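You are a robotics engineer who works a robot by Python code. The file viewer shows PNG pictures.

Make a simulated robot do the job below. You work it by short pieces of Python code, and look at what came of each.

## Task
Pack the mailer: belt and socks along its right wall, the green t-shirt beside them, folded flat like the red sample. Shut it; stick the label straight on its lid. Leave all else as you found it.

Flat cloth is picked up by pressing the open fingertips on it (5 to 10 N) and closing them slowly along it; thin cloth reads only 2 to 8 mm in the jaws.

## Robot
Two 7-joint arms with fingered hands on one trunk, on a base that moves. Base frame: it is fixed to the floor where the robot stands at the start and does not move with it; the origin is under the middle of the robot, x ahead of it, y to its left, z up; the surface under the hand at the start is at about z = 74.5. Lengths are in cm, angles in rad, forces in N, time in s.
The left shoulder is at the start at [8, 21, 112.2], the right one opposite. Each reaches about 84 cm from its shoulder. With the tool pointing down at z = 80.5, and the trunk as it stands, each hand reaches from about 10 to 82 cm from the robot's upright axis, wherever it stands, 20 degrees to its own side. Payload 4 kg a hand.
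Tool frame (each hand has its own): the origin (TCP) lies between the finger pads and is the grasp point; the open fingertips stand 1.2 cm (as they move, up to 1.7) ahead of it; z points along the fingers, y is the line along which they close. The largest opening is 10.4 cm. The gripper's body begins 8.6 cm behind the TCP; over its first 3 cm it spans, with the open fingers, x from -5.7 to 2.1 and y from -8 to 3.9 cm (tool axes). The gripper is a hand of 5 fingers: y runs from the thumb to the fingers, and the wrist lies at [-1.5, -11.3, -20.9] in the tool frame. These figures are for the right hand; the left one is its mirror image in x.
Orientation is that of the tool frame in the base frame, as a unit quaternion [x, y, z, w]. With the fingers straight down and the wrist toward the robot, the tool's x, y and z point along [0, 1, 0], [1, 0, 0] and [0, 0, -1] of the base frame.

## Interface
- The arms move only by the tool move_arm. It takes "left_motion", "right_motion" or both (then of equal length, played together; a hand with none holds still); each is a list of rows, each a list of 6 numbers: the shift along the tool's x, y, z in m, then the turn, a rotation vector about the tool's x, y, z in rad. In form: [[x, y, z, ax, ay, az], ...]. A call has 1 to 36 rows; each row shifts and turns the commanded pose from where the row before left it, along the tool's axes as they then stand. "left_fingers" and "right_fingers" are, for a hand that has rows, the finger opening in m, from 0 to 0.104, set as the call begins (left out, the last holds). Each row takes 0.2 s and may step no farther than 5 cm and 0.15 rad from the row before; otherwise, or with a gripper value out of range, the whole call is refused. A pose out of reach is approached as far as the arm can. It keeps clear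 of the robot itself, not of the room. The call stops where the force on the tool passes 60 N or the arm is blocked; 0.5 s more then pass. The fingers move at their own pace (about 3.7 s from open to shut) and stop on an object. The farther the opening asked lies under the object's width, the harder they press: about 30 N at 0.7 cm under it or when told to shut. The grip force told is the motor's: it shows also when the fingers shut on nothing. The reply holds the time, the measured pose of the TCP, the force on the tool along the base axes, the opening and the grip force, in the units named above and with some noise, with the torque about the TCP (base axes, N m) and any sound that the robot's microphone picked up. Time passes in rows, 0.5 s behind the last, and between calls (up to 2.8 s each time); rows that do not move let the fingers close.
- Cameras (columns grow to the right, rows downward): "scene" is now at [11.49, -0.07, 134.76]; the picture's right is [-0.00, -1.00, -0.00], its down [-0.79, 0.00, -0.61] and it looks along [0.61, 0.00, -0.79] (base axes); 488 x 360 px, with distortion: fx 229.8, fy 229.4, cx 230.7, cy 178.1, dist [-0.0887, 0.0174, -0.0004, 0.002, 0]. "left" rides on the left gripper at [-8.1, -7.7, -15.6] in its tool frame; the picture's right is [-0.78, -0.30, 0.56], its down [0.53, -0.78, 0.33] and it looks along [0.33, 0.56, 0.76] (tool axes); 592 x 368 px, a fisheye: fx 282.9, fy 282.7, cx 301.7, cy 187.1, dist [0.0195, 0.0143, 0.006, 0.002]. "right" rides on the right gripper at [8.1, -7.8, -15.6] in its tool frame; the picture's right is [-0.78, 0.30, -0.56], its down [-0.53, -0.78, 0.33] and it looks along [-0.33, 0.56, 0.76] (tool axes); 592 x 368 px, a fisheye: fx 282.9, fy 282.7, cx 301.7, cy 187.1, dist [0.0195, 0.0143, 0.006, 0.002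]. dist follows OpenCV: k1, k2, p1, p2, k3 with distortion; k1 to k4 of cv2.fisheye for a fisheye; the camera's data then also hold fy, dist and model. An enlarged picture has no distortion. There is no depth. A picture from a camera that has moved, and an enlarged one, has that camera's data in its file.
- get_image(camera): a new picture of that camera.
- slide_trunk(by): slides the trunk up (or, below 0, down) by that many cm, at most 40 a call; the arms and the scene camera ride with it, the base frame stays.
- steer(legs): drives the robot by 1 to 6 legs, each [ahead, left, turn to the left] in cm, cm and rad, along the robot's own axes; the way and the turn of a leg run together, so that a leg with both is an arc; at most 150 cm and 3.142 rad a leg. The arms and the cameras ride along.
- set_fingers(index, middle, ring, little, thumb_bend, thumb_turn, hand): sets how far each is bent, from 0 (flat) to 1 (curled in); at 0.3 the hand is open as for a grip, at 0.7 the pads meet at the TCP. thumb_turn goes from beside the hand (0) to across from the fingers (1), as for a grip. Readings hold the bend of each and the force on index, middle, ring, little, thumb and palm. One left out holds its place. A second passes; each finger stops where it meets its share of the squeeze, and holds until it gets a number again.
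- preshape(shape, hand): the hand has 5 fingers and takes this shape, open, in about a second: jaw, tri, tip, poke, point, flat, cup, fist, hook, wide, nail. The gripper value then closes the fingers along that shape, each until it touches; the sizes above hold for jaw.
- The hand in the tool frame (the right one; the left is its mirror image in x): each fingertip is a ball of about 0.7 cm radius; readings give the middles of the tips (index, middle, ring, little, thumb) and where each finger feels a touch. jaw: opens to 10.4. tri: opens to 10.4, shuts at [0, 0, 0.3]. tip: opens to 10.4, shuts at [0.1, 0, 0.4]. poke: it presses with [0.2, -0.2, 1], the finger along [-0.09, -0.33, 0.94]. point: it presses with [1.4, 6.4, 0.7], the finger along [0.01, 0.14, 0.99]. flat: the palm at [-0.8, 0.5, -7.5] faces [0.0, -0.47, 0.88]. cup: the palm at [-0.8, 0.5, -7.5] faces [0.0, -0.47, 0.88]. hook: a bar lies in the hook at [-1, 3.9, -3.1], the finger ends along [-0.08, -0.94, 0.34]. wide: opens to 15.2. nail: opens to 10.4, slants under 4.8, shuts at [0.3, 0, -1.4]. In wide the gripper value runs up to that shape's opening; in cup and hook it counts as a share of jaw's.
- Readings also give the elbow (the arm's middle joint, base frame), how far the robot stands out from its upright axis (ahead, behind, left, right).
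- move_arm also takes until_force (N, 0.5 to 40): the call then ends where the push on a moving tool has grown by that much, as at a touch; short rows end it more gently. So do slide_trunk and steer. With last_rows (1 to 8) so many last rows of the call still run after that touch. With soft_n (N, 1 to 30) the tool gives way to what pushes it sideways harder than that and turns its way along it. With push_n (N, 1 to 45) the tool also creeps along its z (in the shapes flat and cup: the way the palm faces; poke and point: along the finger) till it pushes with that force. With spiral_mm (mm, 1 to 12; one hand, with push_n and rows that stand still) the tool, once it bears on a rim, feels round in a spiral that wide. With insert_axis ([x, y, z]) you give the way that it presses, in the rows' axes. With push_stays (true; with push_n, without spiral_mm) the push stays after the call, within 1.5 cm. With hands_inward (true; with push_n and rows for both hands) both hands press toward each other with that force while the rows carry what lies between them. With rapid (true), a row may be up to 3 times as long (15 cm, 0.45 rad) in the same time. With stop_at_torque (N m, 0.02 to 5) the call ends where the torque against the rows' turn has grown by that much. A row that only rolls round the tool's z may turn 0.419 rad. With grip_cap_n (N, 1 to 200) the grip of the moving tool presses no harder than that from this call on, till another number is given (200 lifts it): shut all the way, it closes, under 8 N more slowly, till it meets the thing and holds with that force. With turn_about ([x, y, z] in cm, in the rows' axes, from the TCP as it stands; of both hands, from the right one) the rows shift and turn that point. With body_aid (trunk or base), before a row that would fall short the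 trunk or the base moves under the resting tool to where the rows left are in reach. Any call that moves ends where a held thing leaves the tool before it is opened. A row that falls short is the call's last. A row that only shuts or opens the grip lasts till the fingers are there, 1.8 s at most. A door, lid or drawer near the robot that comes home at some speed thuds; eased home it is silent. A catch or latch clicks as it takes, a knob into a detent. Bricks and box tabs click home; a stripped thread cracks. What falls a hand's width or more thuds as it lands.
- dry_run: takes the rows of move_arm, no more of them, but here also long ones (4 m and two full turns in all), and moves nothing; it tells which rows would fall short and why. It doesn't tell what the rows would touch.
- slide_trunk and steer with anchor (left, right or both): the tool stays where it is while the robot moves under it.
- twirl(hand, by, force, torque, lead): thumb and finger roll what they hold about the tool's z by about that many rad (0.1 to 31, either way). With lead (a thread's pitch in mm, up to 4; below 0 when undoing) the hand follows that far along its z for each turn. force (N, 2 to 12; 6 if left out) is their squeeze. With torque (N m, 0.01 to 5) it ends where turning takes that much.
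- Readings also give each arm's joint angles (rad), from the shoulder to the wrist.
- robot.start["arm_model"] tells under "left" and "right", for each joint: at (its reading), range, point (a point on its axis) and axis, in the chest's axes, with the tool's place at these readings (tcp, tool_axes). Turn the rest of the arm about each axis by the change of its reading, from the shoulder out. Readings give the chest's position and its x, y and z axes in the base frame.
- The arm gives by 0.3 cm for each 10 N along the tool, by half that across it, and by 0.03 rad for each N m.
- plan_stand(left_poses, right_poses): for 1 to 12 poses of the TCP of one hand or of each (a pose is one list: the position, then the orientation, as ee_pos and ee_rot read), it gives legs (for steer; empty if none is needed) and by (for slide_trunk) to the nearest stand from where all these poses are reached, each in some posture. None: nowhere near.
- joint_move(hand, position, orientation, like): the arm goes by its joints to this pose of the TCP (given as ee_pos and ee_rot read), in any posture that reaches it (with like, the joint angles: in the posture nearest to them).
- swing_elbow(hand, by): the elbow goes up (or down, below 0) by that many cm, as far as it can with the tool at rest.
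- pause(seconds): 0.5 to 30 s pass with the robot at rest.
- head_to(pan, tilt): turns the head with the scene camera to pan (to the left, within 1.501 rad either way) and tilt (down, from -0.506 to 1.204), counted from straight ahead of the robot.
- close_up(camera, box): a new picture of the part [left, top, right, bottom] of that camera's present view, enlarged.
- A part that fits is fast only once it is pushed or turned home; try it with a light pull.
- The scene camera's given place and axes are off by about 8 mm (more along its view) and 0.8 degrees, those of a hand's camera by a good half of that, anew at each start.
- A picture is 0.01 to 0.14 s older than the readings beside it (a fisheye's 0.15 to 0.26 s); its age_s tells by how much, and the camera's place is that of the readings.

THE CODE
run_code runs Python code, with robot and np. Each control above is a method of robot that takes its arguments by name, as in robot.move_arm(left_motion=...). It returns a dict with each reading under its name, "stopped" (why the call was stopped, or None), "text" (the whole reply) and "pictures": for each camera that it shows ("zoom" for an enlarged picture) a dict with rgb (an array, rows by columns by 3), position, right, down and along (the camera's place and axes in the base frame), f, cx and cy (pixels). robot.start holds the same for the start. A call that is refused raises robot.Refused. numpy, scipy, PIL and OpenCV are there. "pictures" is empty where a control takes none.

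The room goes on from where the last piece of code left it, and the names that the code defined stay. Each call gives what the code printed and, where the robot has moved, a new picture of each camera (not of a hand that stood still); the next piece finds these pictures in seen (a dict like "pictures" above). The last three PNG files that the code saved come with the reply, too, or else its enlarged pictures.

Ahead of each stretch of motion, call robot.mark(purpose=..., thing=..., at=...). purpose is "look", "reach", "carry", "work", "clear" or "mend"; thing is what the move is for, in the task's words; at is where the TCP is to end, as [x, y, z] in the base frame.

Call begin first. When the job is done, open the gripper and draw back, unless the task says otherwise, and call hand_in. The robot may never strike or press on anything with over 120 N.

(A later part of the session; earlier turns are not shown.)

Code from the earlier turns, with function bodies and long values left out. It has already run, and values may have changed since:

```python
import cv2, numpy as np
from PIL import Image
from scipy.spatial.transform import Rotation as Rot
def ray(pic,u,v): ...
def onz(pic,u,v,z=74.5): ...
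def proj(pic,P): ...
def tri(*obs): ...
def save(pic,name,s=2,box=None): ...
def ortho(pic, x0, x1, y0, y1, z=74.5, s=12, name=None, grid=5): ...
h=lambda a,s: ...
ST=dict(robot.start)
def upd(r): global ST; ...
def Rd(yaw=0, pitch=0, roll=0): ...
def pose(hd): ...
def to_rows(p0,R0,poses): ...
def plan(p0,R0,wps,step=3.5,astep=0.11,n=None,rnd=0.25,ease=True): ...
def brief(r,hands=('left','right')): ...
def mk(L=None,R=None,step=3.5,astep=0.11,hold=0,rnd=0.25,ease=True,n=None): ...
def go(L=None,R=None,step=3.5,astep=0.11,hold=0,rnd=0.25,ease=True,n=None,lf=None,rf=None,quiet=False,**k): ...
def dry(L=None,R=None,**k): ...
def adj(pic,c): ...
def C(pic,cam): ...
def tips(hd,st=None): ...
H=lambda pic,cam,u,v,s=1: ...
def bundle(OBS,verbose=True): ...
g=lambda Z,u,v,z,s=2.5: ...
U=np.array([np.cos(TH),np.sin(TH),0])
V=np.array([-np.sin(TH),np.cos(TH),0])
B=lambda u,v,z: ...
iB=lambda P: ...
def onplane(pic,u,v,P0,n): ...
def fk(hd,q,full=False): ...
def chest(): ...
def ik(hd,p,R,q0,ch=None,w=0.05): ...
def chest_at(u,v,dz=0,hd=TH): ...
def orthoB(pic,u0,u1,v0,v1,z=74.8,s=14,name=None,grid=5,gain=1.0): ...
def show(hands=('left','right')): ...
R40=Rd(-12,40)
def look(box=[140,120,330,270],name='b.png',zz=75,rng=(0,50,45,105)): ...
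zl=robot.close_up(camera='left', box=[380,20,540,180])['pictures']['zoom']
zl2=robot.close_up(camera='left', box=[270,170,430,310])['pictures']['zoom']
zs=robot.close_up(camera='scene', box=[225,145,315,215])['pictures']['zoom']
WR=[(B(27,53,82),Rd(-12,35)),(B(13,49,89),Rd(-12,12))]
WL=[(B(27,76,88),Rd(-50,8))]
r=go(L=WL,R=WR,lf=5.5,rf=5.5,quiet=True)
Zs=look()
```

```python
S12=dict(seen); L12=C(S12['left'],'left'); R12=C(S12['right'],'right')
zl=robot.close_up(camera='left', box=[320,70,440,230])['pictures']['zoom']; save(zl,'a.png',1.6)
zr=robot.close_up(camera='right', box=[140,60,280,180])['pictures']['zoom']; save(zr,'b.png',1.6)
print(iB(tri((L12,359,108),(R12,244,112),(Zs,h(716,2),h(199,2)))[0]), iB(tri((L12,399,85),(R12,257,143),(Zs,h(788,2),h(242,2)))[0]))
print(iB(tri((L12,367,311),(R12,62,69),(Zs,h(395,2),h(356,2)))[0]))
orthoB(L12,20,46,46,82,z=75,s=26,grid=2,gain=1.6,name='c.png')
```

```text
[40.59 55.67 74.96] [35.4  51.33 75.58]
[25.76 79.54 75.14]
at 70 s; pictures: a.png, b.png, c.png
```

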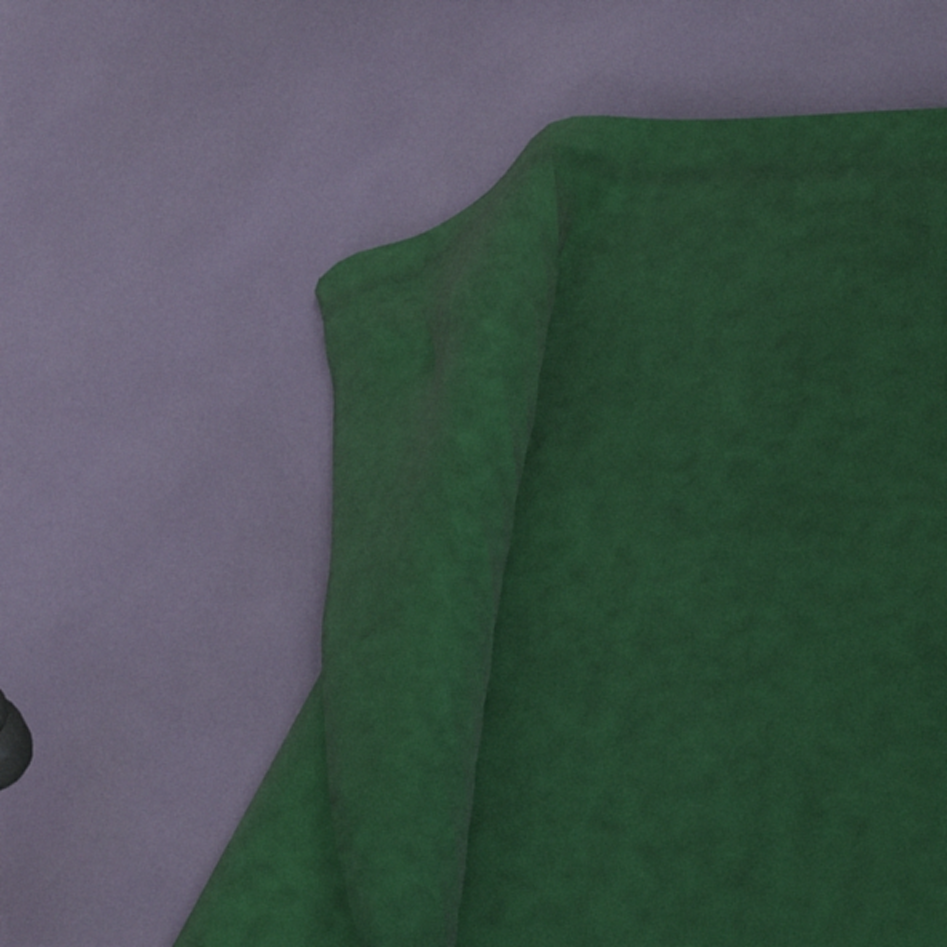

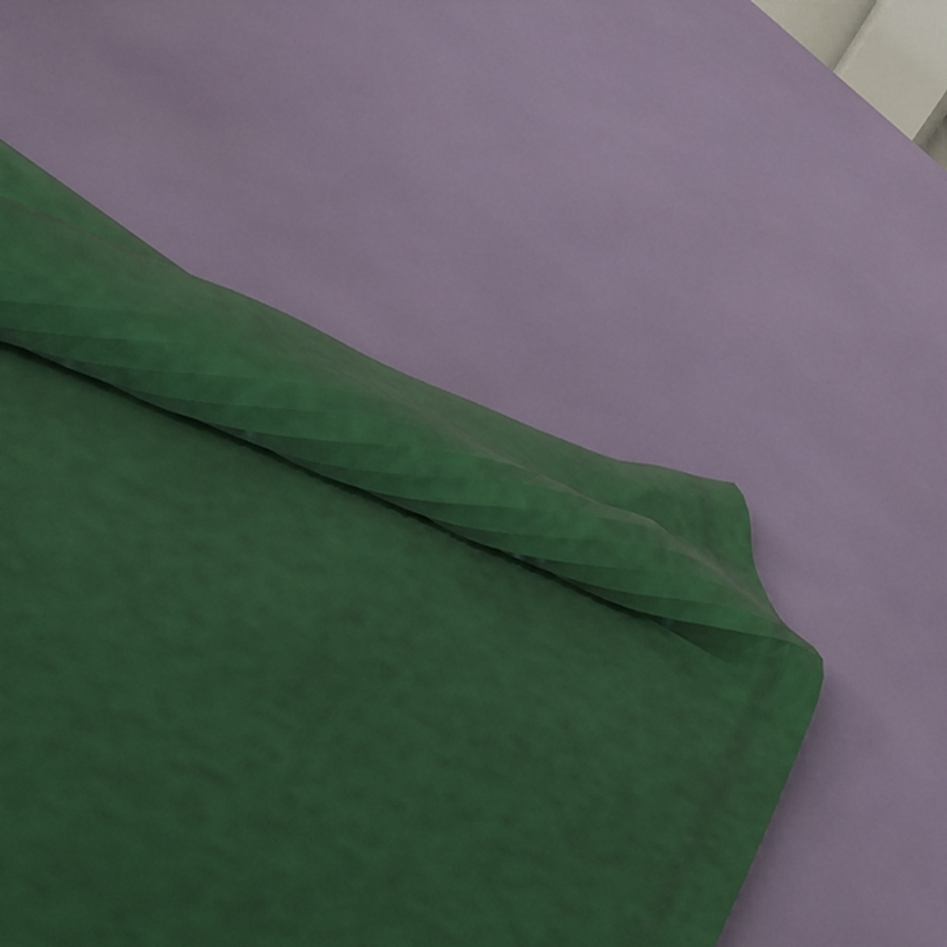

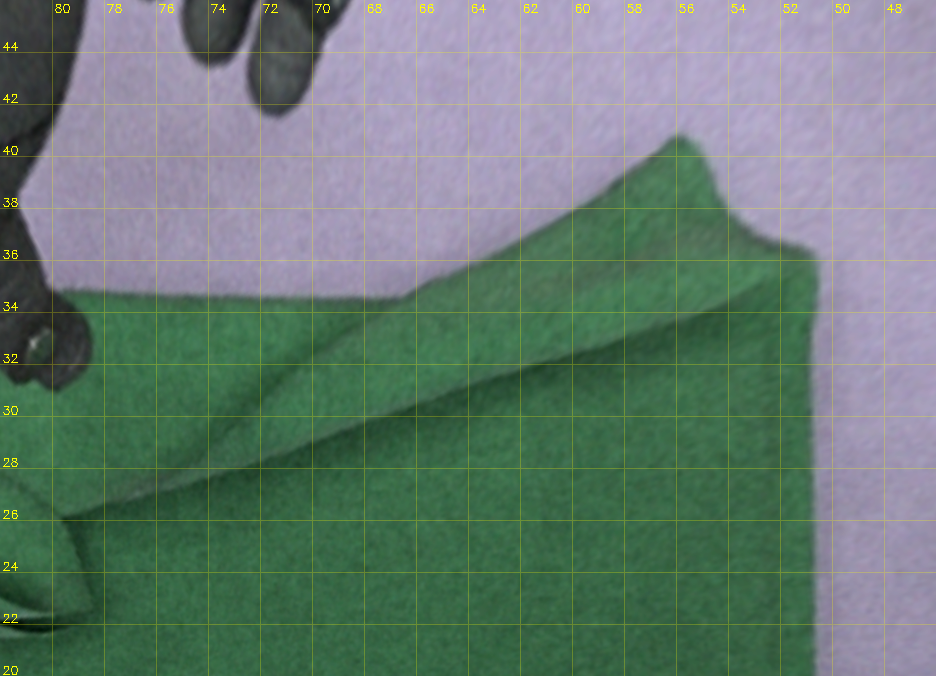

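```python
def pinch(hands,back,push=8,nclose=9):
    kw={h_+'_motion':[[0]*6]*4 for h_ in hands}
    r=upd(robot.move_arm(**kw,push_n=push)); show(hands)
    kw={}
    for h_ in hands:
        kw[h_+'_motion']=[[0,-back[h_]/100/nclose,0,0,0,0]]*nclose+[[0]*6]*3; kw[h_+'_fingers']=0
    r=upd(robot.move_arm(**kw,push_n=push,grip_cap_n=40)); print(r['stopped']); show(hands); return r
def handzoom(hands,name='c.png'):
    ims=[robot.close_up(camera=h_, box=[210,150,400,330])['pictures']['zoom']['rgb'] for h_ in hands]
    Image.fromarray(np.clip(np.hstack(ims)*1.4,0,255).astype(np.uint8)).save(name)
Rp=Rd(-72,1.5)
robot.mark(purpose='mend',thing='green t-shirt (far hem corner)',at=list(B(37.45,58.5,76)))
WL=[(B(36.5,60,81),Rp),(B(37.45,58.5,78),Rp),(B(37.45,58.5,76.3),Rp)]
dry(L=WL)
r=go(L=WL,lf=6,step=2.5,quiet=True); print(r['stopped'])
r=pinch(['left'],{'left':2.6},push=9,nclose=10)
handzoom(['left'])
zr=robot.close_up(camera='right', box=[140,50,290,180])['pictures']['zoom']; save(zr,'b.png',1.6)
```

```text
every row is in reach
left fingertips at the last pose, as now bent (base frame): [[99.1, 31.7, 76.0], [100.7, 32.1, 76.0], [102.3, 32.6, 76.3], [103.7, 32.9, 77.6], [97.5, 38.4, 75.9]]
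None
left tcp [37.52 58.42 75.85] tips [[38.8, 54.9, 75.5], [40.4, 55.8, 75.6], [35.6, 61.8, 75.5]] elb [ 5.51 82.29 98.3 ] w 6.03 ff [0.0, 0.1, 0.1, 0.0, 0.0, 0.1] F [-2.7, -0.3, 7.5]
None
left tcp [36.32 60.59 75.9 ] tips [[35.8, 60.0, 75.5], [37.2, 61.2, 75.4], [35.7, 61.8, 75.5]] elb [ 3.94 83.9  94.9 ] w 0.0 ff [0.0, 0.0, 0.0, 0.0, 0.0, 0.0] F [-2.3, -0.9, 10.1]
at 78 s; pictures: scene, left, c.png, b.png
```

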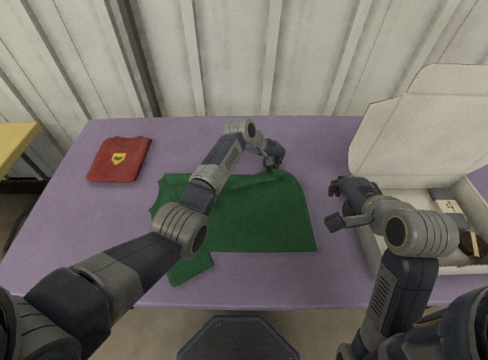

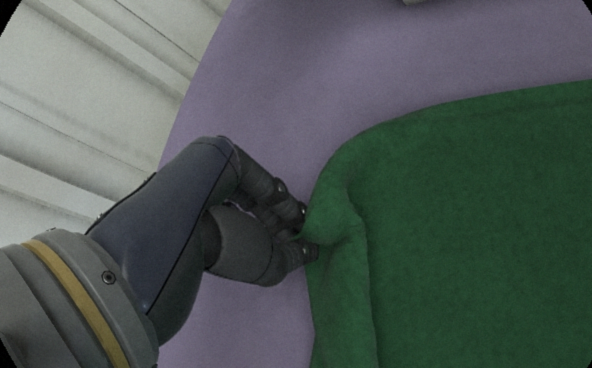

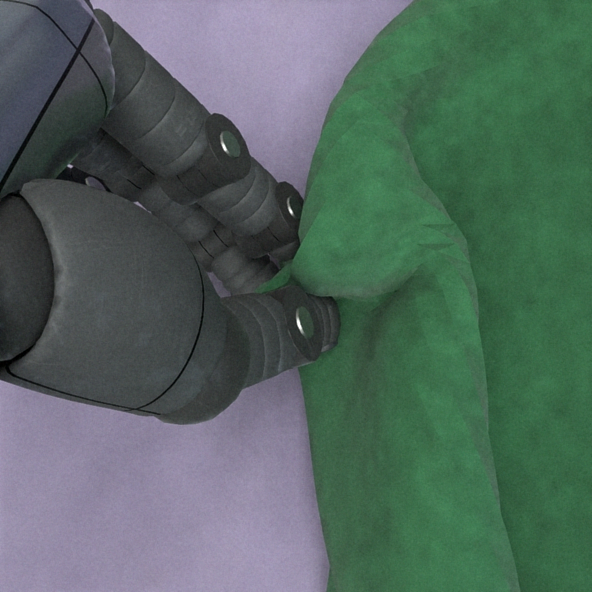

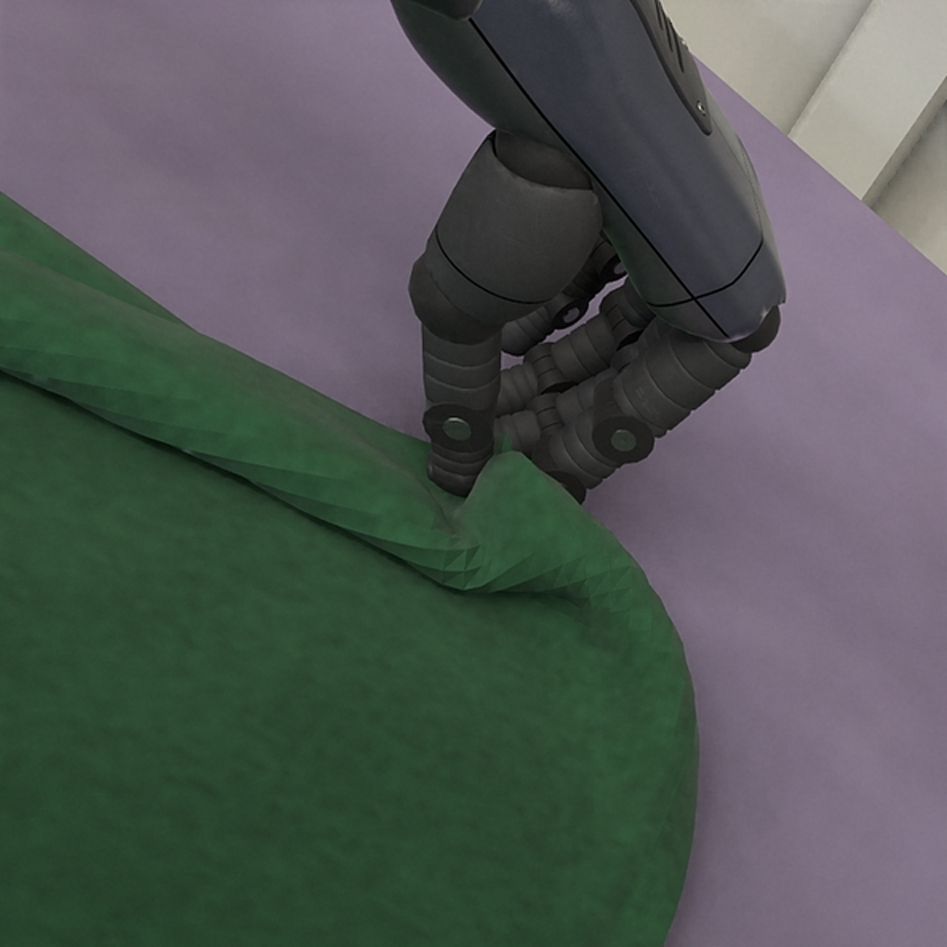

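```python
def Rt(yaw,tilt,side=0):
    # yaw relative to the table; tilt>0 swings the fingers away from the robot; side>0 swings them to the left
    return Rot.from_rotvec(U*np.radians(side))*Rot.from_rotvec(-V*np.radians(tilt))*Rd(-12+yaw)
print(Rt(-90,30).as_matrix()[:,2])
robot.mark(purpose='work',thing='green t-shirt (fold the far hem corner in)',at=list(B(27.5,57.5,77)))
r=go(L=[(B(36.2,59.8,79),Rt(-63,3)),(B(33.5,58,82.5),Rt(-74,12))],step=1.5,astep=0.06,quiet=True); print(r['stopped']); show(['left'])
handzoom(['left'])
zr=robot.close_up(camera='right', box=[120,30,290,180])['pictures']['zoom']; save(zr,'b.png',1.6)
```

```text
[ 0.49 -0.1  -0.87]
None
left tcp [33.33 58.16 81.95] tips [[33.0, 57.5, 81.5], [34.3, 58.3, 81.8], [33.2, 59.0, 81.7]] elb [ 2.36 83.67 93.1 ] w 0.0 ff [0.1, 0.0, 0.0, 0.1, 0.1, 0.1] F [-1.6, -0.5, 0.8]
at 80 s; pictures: scene, left, c.png, b.png
```

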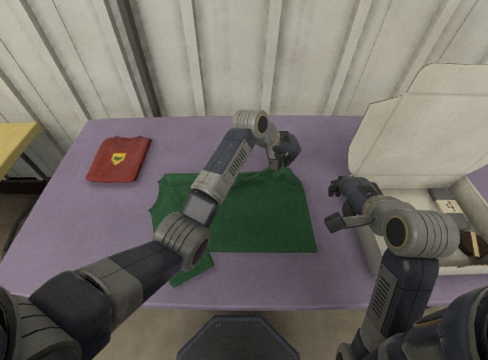

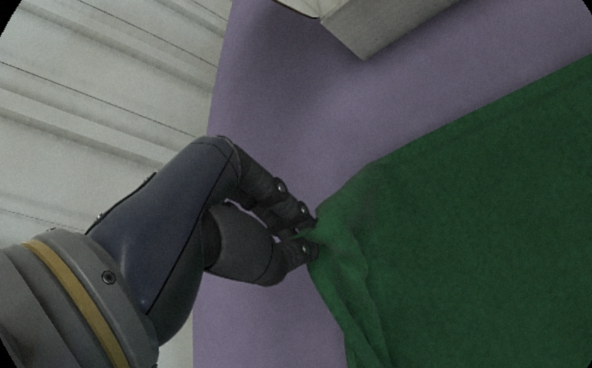

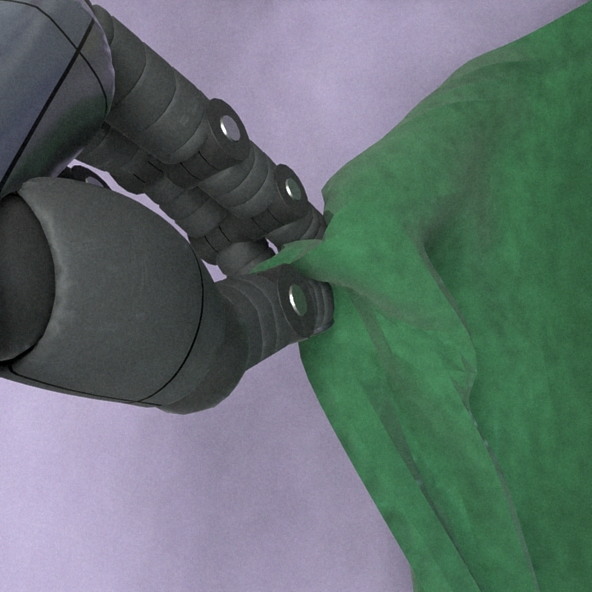

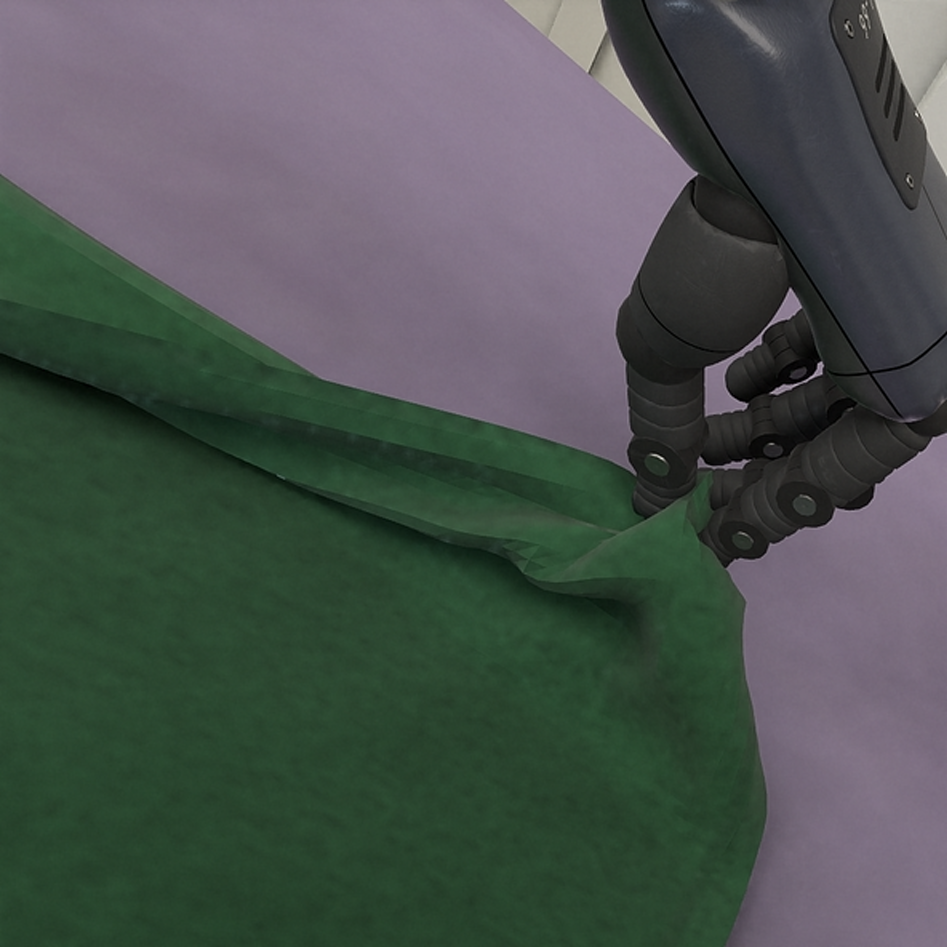

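```python
WL=[(B(30,56.8,82),Rt(-82,24)),(B(26.8,56,78.8),Rt(-88,36))]
dry(L=WL)
r=go(L=WL,step=1.5,astep=0.07,quiet=True); print(r['stopped']); show(['left'])
Zs=look()
zr=robot.close_up(camera='right', box=[60,30,290,220])['pictures']['zoom']; save(zr,'c.png',1.6)
```

```text
every row is in reach
left fingertips at the last pose, as now bent (base frame): [[87.4, 34.3, 78.0], [88.7, 34.5, 79.0], [90.0, 34.4, 80.3], [90.4, 34.2, 82.2], [88.0, 35.8, 78.5]]
None
left tcp [26.81 55.95 78.81] tips [[26.7, 55.3, 78.0], [27.8, 55.9, 79.1], [26.9, 56.9, 78.6]] elb [-5.27 86.85 86.1 ] w 0.0 ff [0.1, 0.0, 0.1, 0.0, 0.1, 0.0] F [-3.9, -0.8, 1.4]
at 82 s; pictures: scene, left, b.png, a.png, c.png
```

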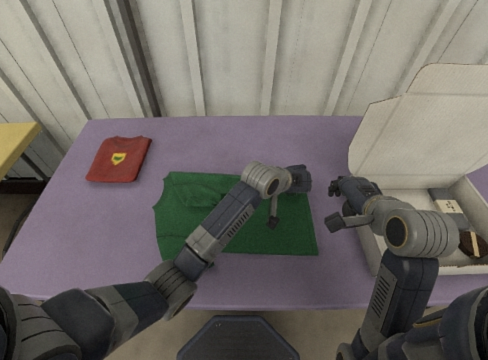

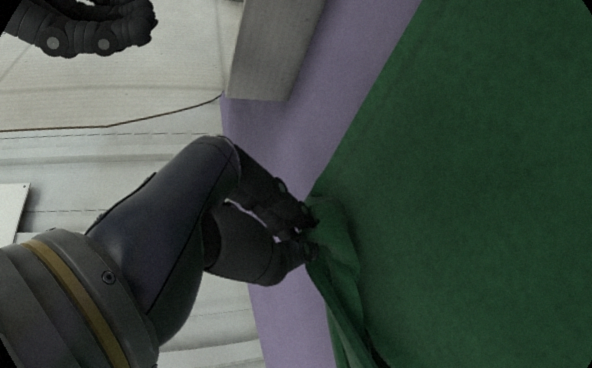

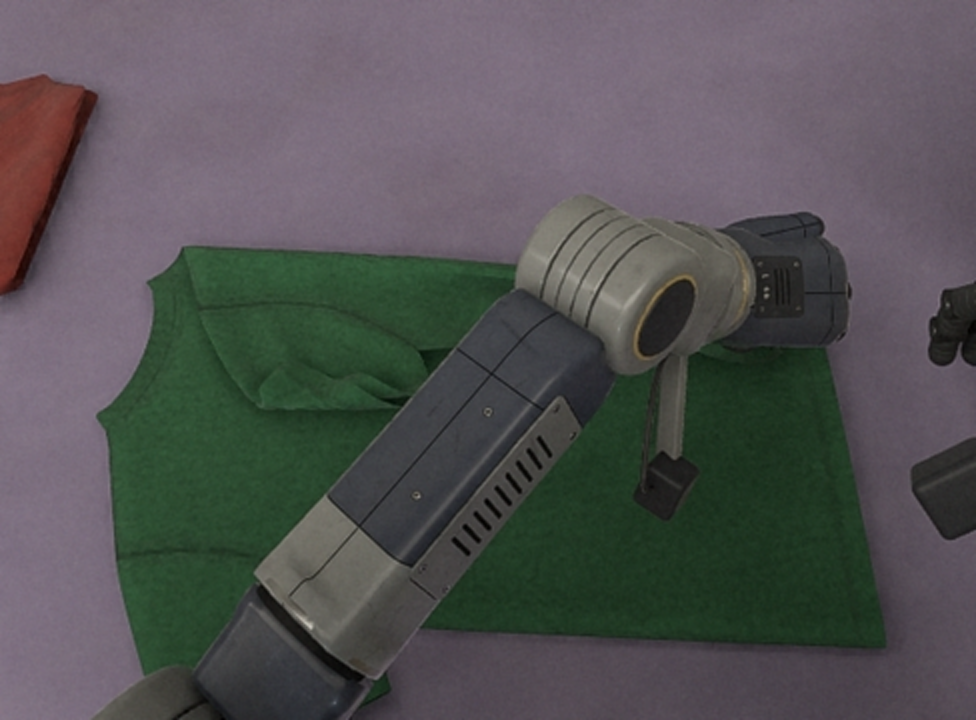

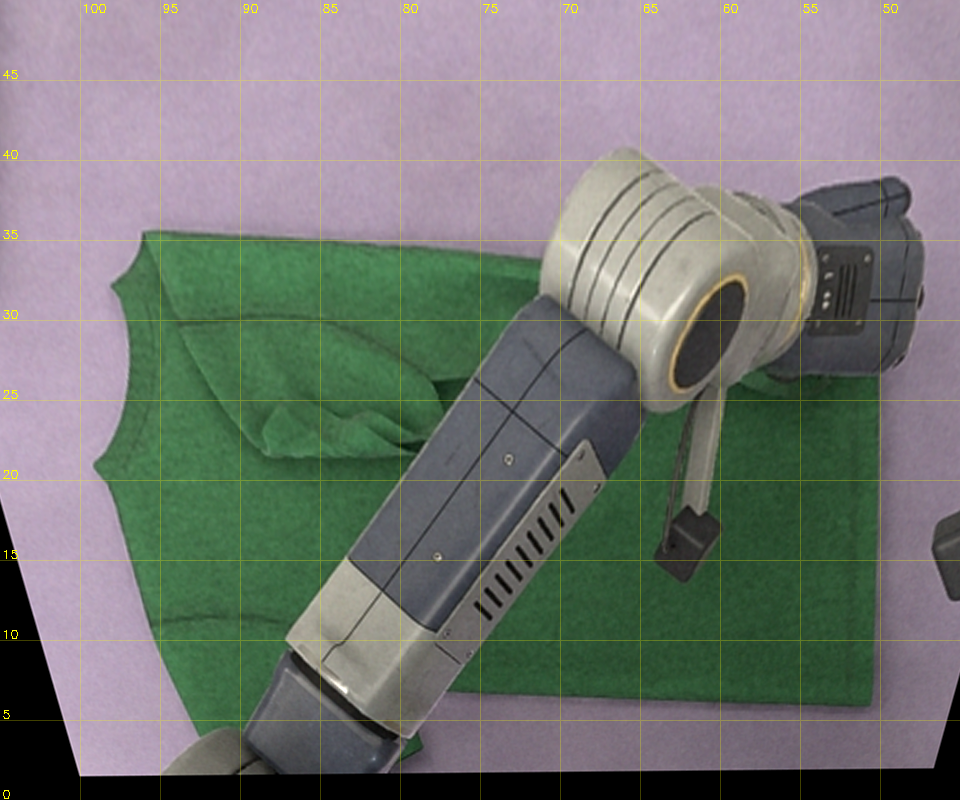

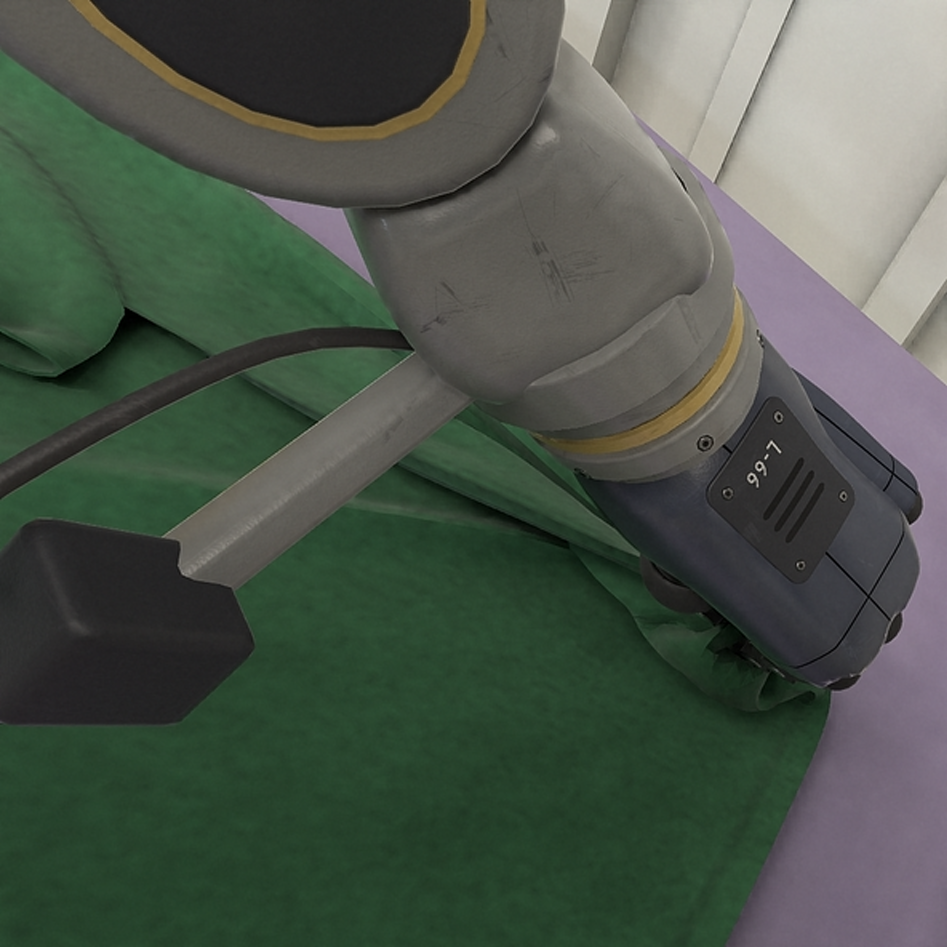

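```python
handzoom(['left'])
r=go(L=[(B(26.3,56,77.0),Rt(-88,36))],step=0.9,quiet=True)
robot.mark(purpose='clear',thing='green t-shirt (far hem corner)',at=list(B(14,95,92)))
r=go(L=[(B(26.1,56,77.4),Rt(-88,36))],lf=3.5,n=2,hold=2,quiet=True)
WL=[(B(23.5,56.3,81),Rt(-88,34)),(B(19,66,88),Rt(-70,20)),(B(13,98,90),Rt(-15,10))]
dry(L=WL)
r=go(L=WL,step=3.2,quiet=True); print(r['stopped']); show(['left'])
Zs=look()
```

```text
every row is in reach
left fingertips at the last pose, as now bent (base frame): [[84.8, 77.2, 89.9], [85.6, 78.7, 89.9], [86.3, 80.1, 90.4], [87.0, 81.5, 91.6], [80.6, 80.0, 89.1]]
None
left tcp [13.06 97.99 89.79] tips [[15.3, 96.8, 89.9], [15.7, 98.5, 89.8], [10.6, 98.7, 89.1]] elb [-13.26  93.64  82.6 ] w 3.57 ff [0.0, 0.0, 0.0, 0.0, 0.0, 0.0] F [-3.0, -1.6, 0.9]
at 89 s; pictures: scene, left, c.png, b.png, a.png
```

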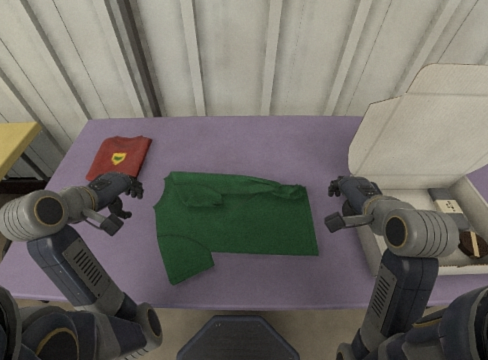

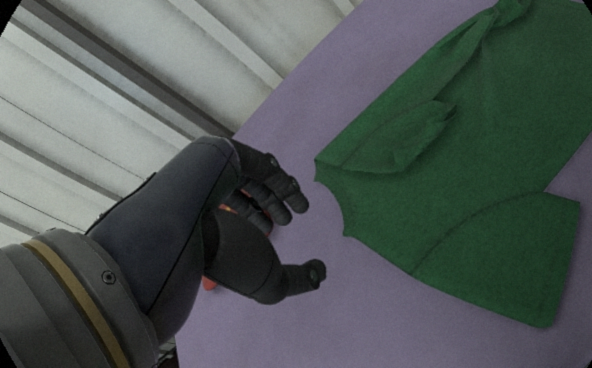

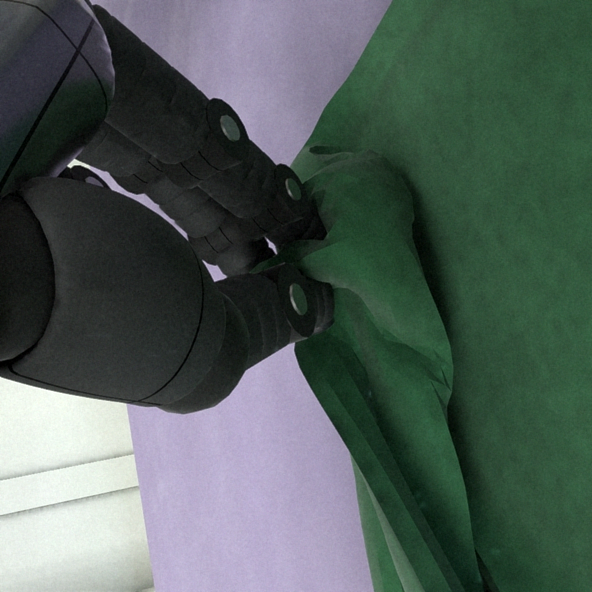

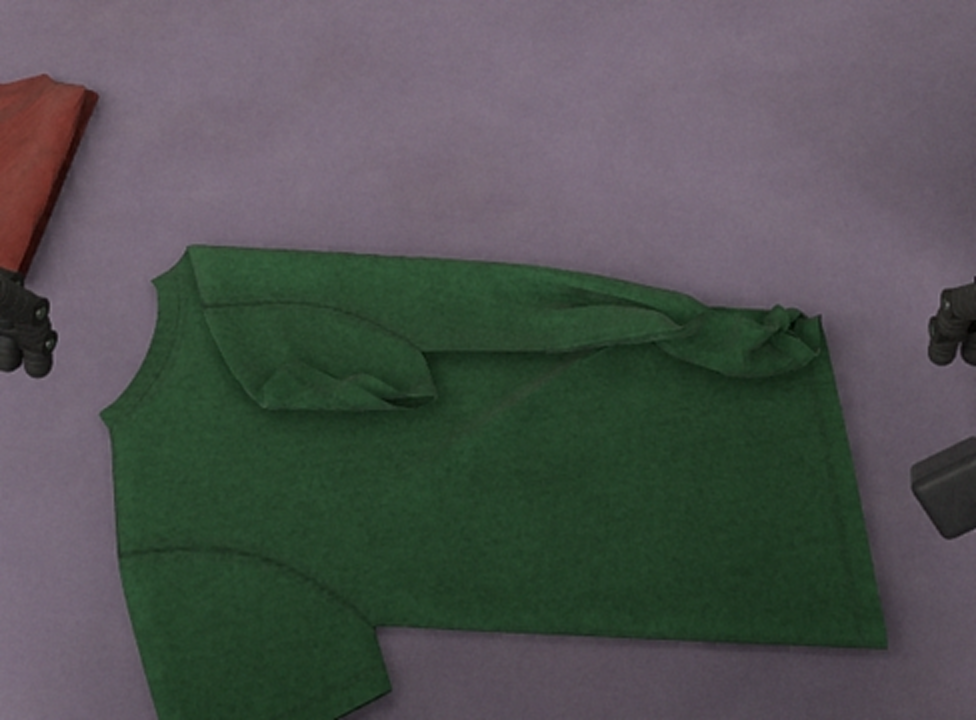

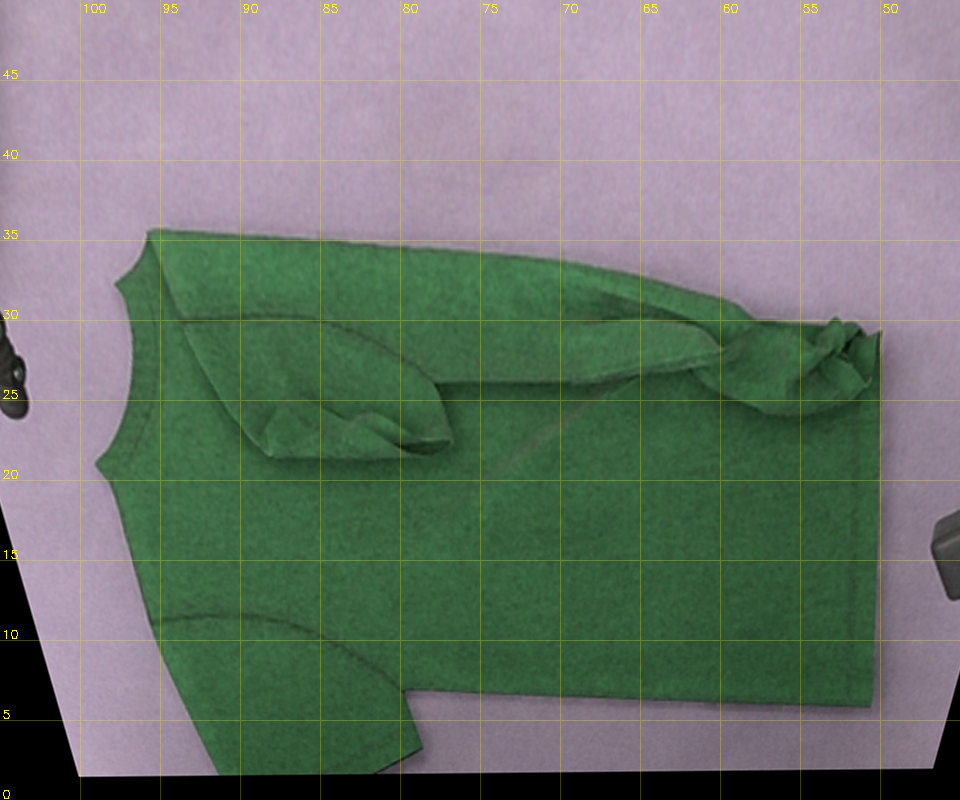

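```python
S13=dict(seen)
zs=robot.close_up(camera='scene', box=[240,165,315,215])['pictures']['zoom']; save(np.clip(zs['rgb']*1.7,0,255),'a.png',2.5)
zr=robot.close_up(camera='right', box=[100,80,270,220])['pictures']['zoom']; save(np.clip(zr['rgb']*1.6,0,255),'b.png',2)
zl=robot.close_up(camera='left', box=[430,0,550,90])['pictures']['zoom']; save(np.clip(zl['rgb']*1.6,0,255),'c.png',1.6)
```

```text
at 89 s; pictures: a.png, b.png, c.png
```

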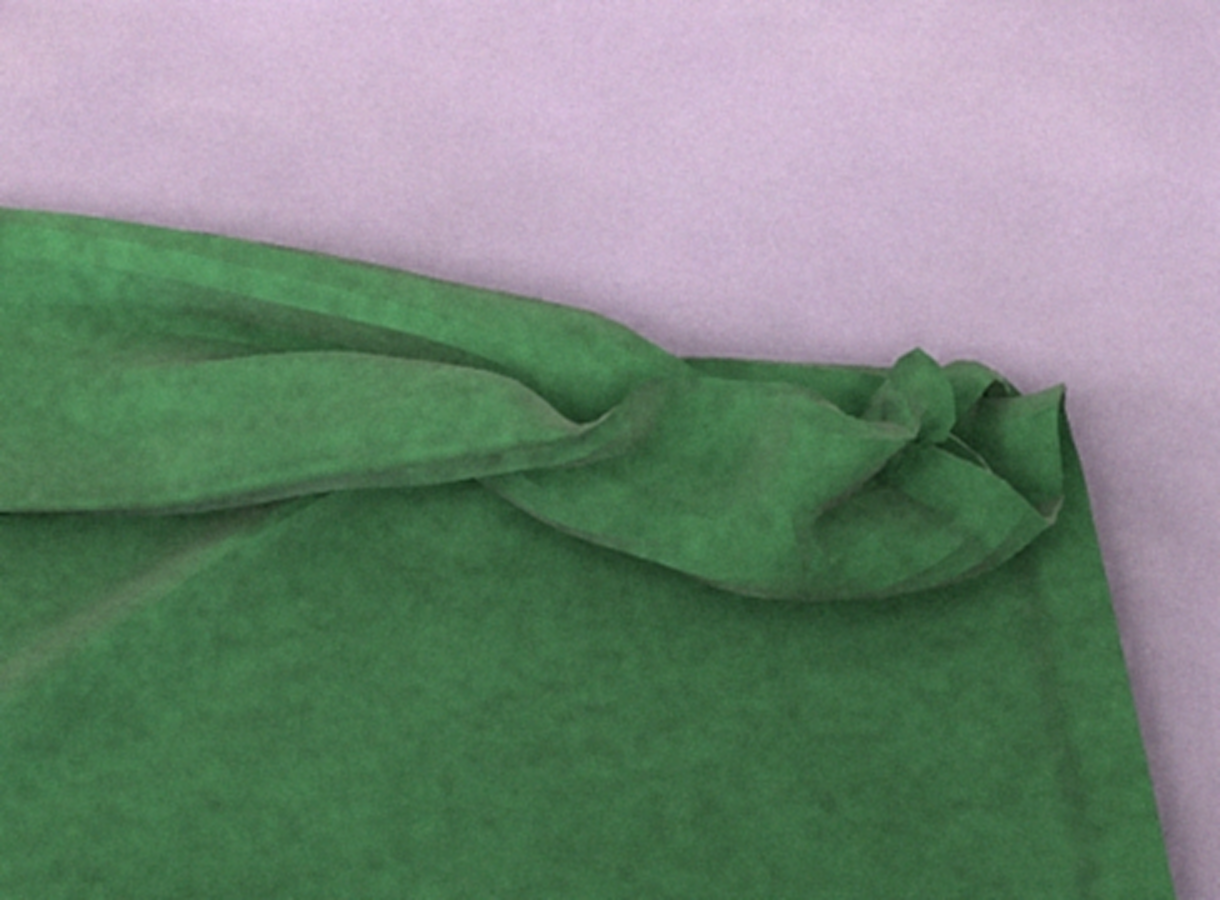

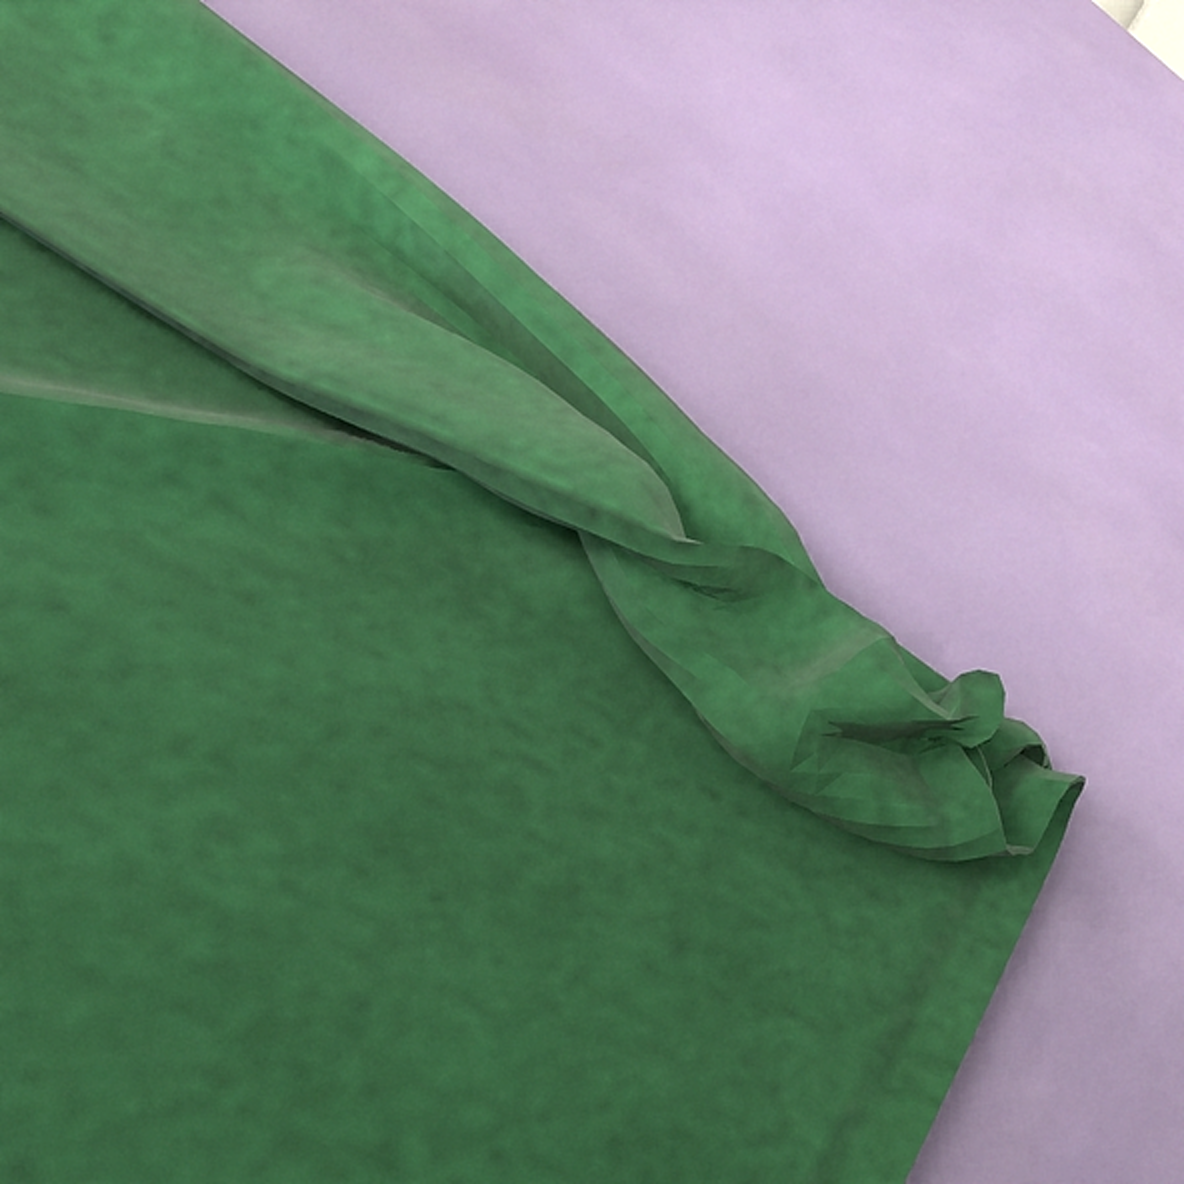

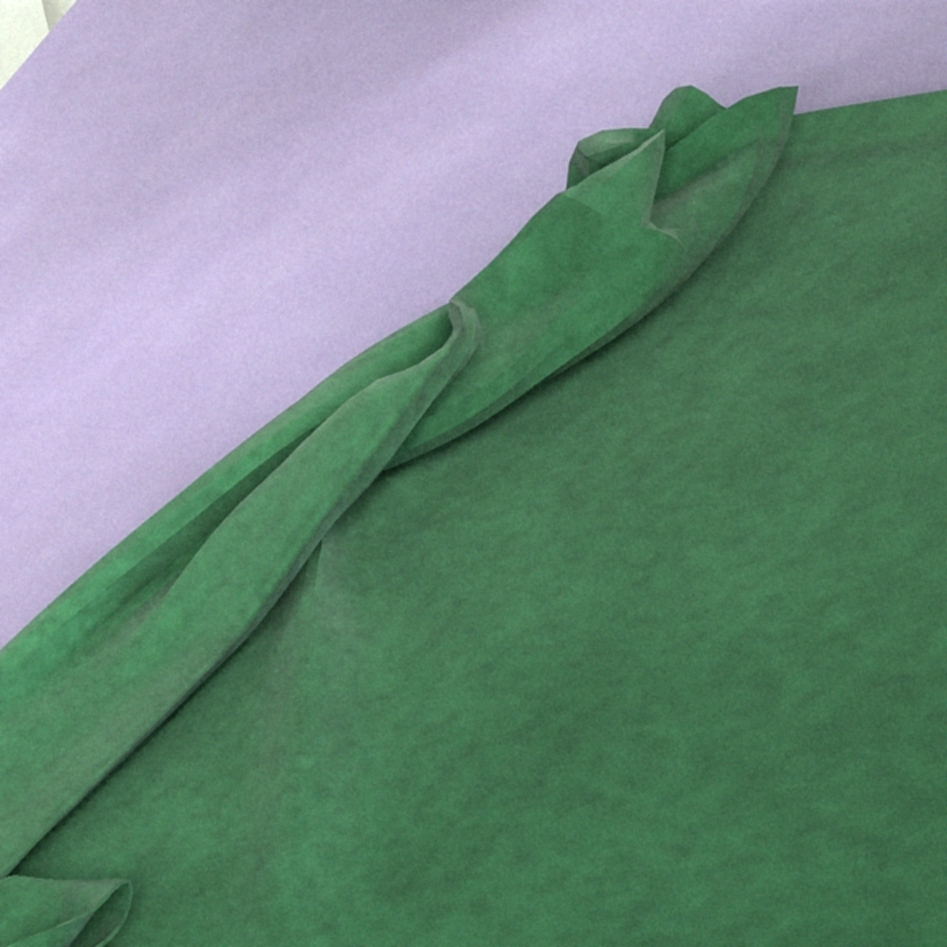

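```python
ZS,ZR,ZL=C(zs,'scene'),C(zr,'right'),C(zl,'left')
def t3(s=None,r=None,l=None):
    o=[]
    if s: o.append((ZS,h(s[0],2.5),h(s[1],2.5)))
    if r: o.append((ZR,h(r[0],2),h(r[1],2)))
    if l: o.append((ZL,h(l[0],1.6),h(l[1],1.6)))
    P,e=tri(*o); return iB(P),e
print('A',t3((918,349),(985,671),(577,142)),t3((918,349),(985,671)),t3(None,(985,671),(577,142)))
print('B',t3((1063,385),(1084,778),(687,86)),t3(None,(1084,778),(687,86)))
print('C',t3((1055,518),(1030,852),(797,87)),t3(None,(1030,852),(797,87)))
print('D',t3((585,428),(690,540),(455,303)),t3(None,(690,540),(455,303)))
print('E',t3((805,392),(885,637),(560,195)),t3(None,(885,637),(560,195)))
print('F',t3((912,432),(950,718),(664,131)),t3(None,(950,718),(664,131)))
print('G',t3((975,362),(1030,722)))
zr2=robot.close_up(camera='right', box=[222,160,262,200])['pictures']['zoom']; save(np.clip(zr2['rgb']*1.9,0,255),'b.png',1.6)
zs2=robot.close_up(camera='scene', box=[282,178,312,202])['pictures']['zoom']; save(np.clip(zs2['rgb']*1.9,0,255),'a.png',2)
```

```text
A (array([28.29, 53.77, 77.7 ]), [0.19, 0.12, 0.18]) (array([27.58, 53.91, 78.37]), [0.07, 0.07]) (array([28.32, 53.88, 77.75]), [0.11, 0.11])
B (array([28.2 , 50.48, 76.5 ]), [0.03, 0.05, 0.02]) (array([28.22, 50.46, 76.49]), [0.03, 0.03])
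C (array([25.35, 51.01, 76.27]), [0.22, 0.18, 0.06]) (array([25.52, 50.85, 76.21]), [0.04, 0.04])
D (array([26.05, 60.4 , 78.45]), [0.31, 0.2, 0.46]) (array([26.27, 60.32, 78.45]), [0.31, 0.31])
E (array([27.  , 56.11, 78.03]), [0.13, 0.02, 0.13]) (array([27.08, 56.13, 78.04]), [0.06, 0.06])
F (array([26.15, 54.09, 77.84]), [0.09, 0.03, 0.06]) (array([26.22, 54.07, 77.84]), [0.02, 0.02])
G (array([28.41, 52.3 , 76.93]), [0.0, 0.0])
at 89 s; pictures: b.png, a.png
```

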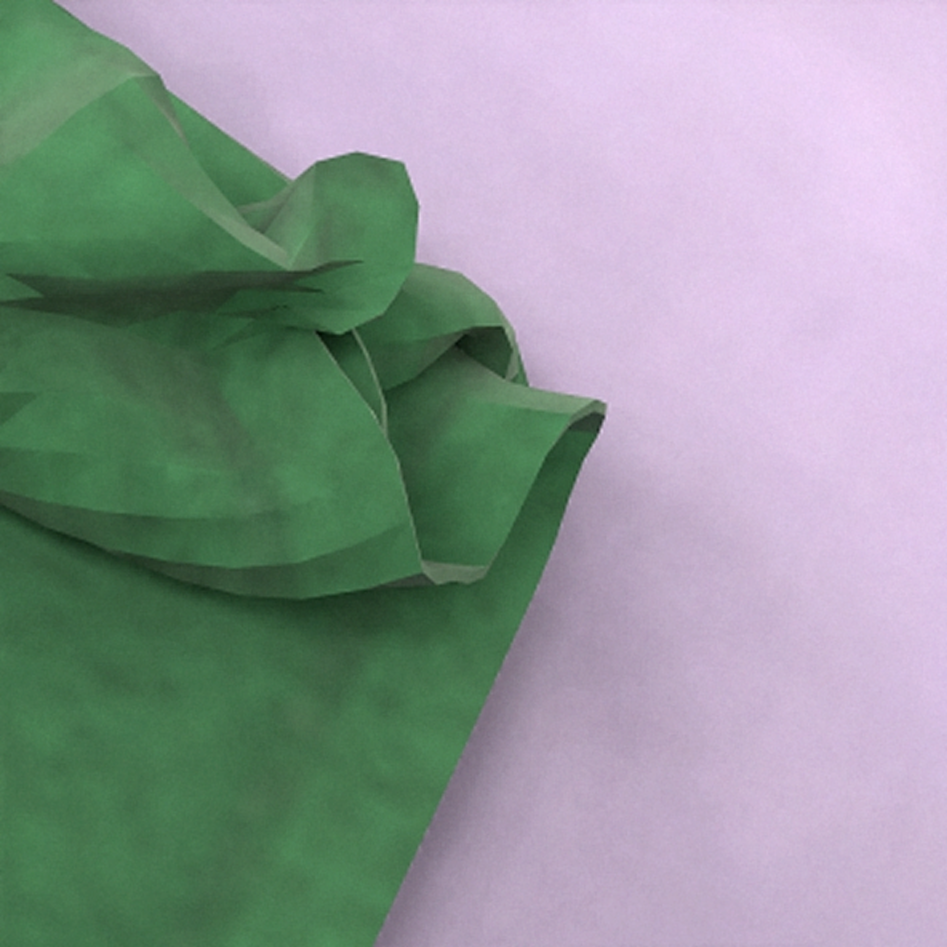

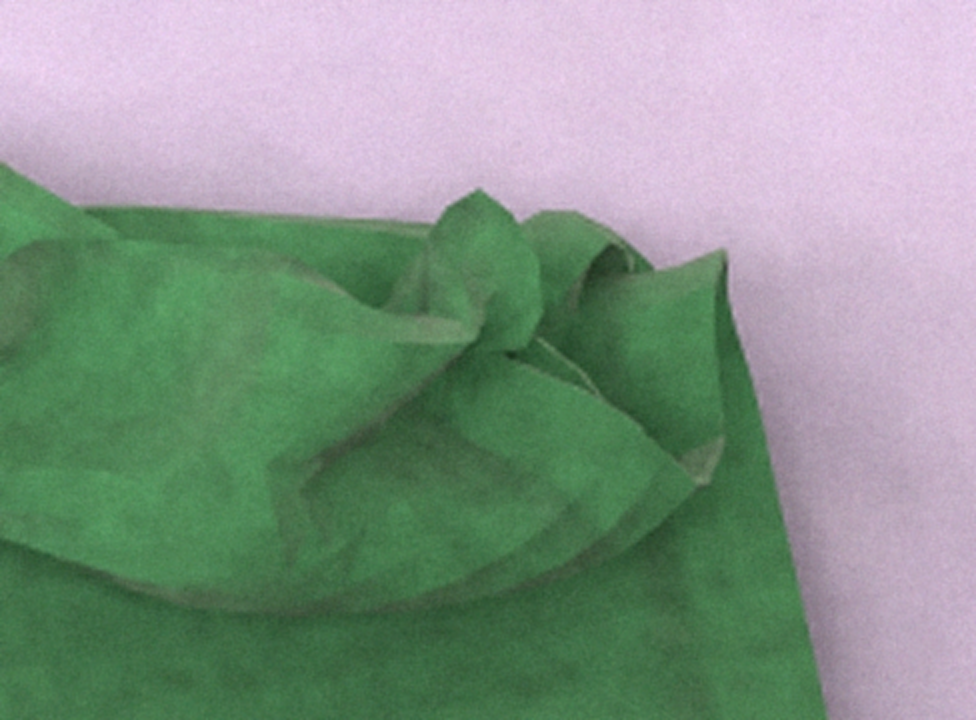

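```python
robot.mark(purpose='mend',thing='green t-shirt (bunched far hem corner)',at=list(B(27.3,53.9,77.6)))
r=upd(robot.preshape(shape='tip',hand='right')); print(ST['right_fingertips'])
r=go(R=[(B(25,53.5,85),Rt(0,3)),(B(27.3,53.9,81),Rt(0,0))],rf=3.2,step=2.5,quiet=True); print(r['stopped']); show(['right']); print(ST['right_fingertips'])
handzoom(['right'])
```

```text
[[0.03, 5.77, 0.13], [-0.86, -0.42, -4.5], [-2.48, -0.75, -5.17], [-3.51, -0.88, -5.69], [-0.04, -5.87, 0.18]]
None
right tcp [27.28 54.03 81.02] tips [[29.6, 54.0, 80.6], [27.0, 53.2, 85.8], [25.0, 54.1, 80.7]] elb [-7.1  39.64 87.1 ] w 3.19 ff [0.0, 0.0, 0.1, 0.0, 0.0, 0.0] F [1.5, -0.4, -2.2]
[[-0.01, 2.28, 0.47], [-0.83, -0.3, -4.74], [-2.53, -0.58, -5.53], [-3.55, -0.76, -6.23], [0.05, -2.33, 0.36]]
at 93 s; pictures: scene, right, c.png
```

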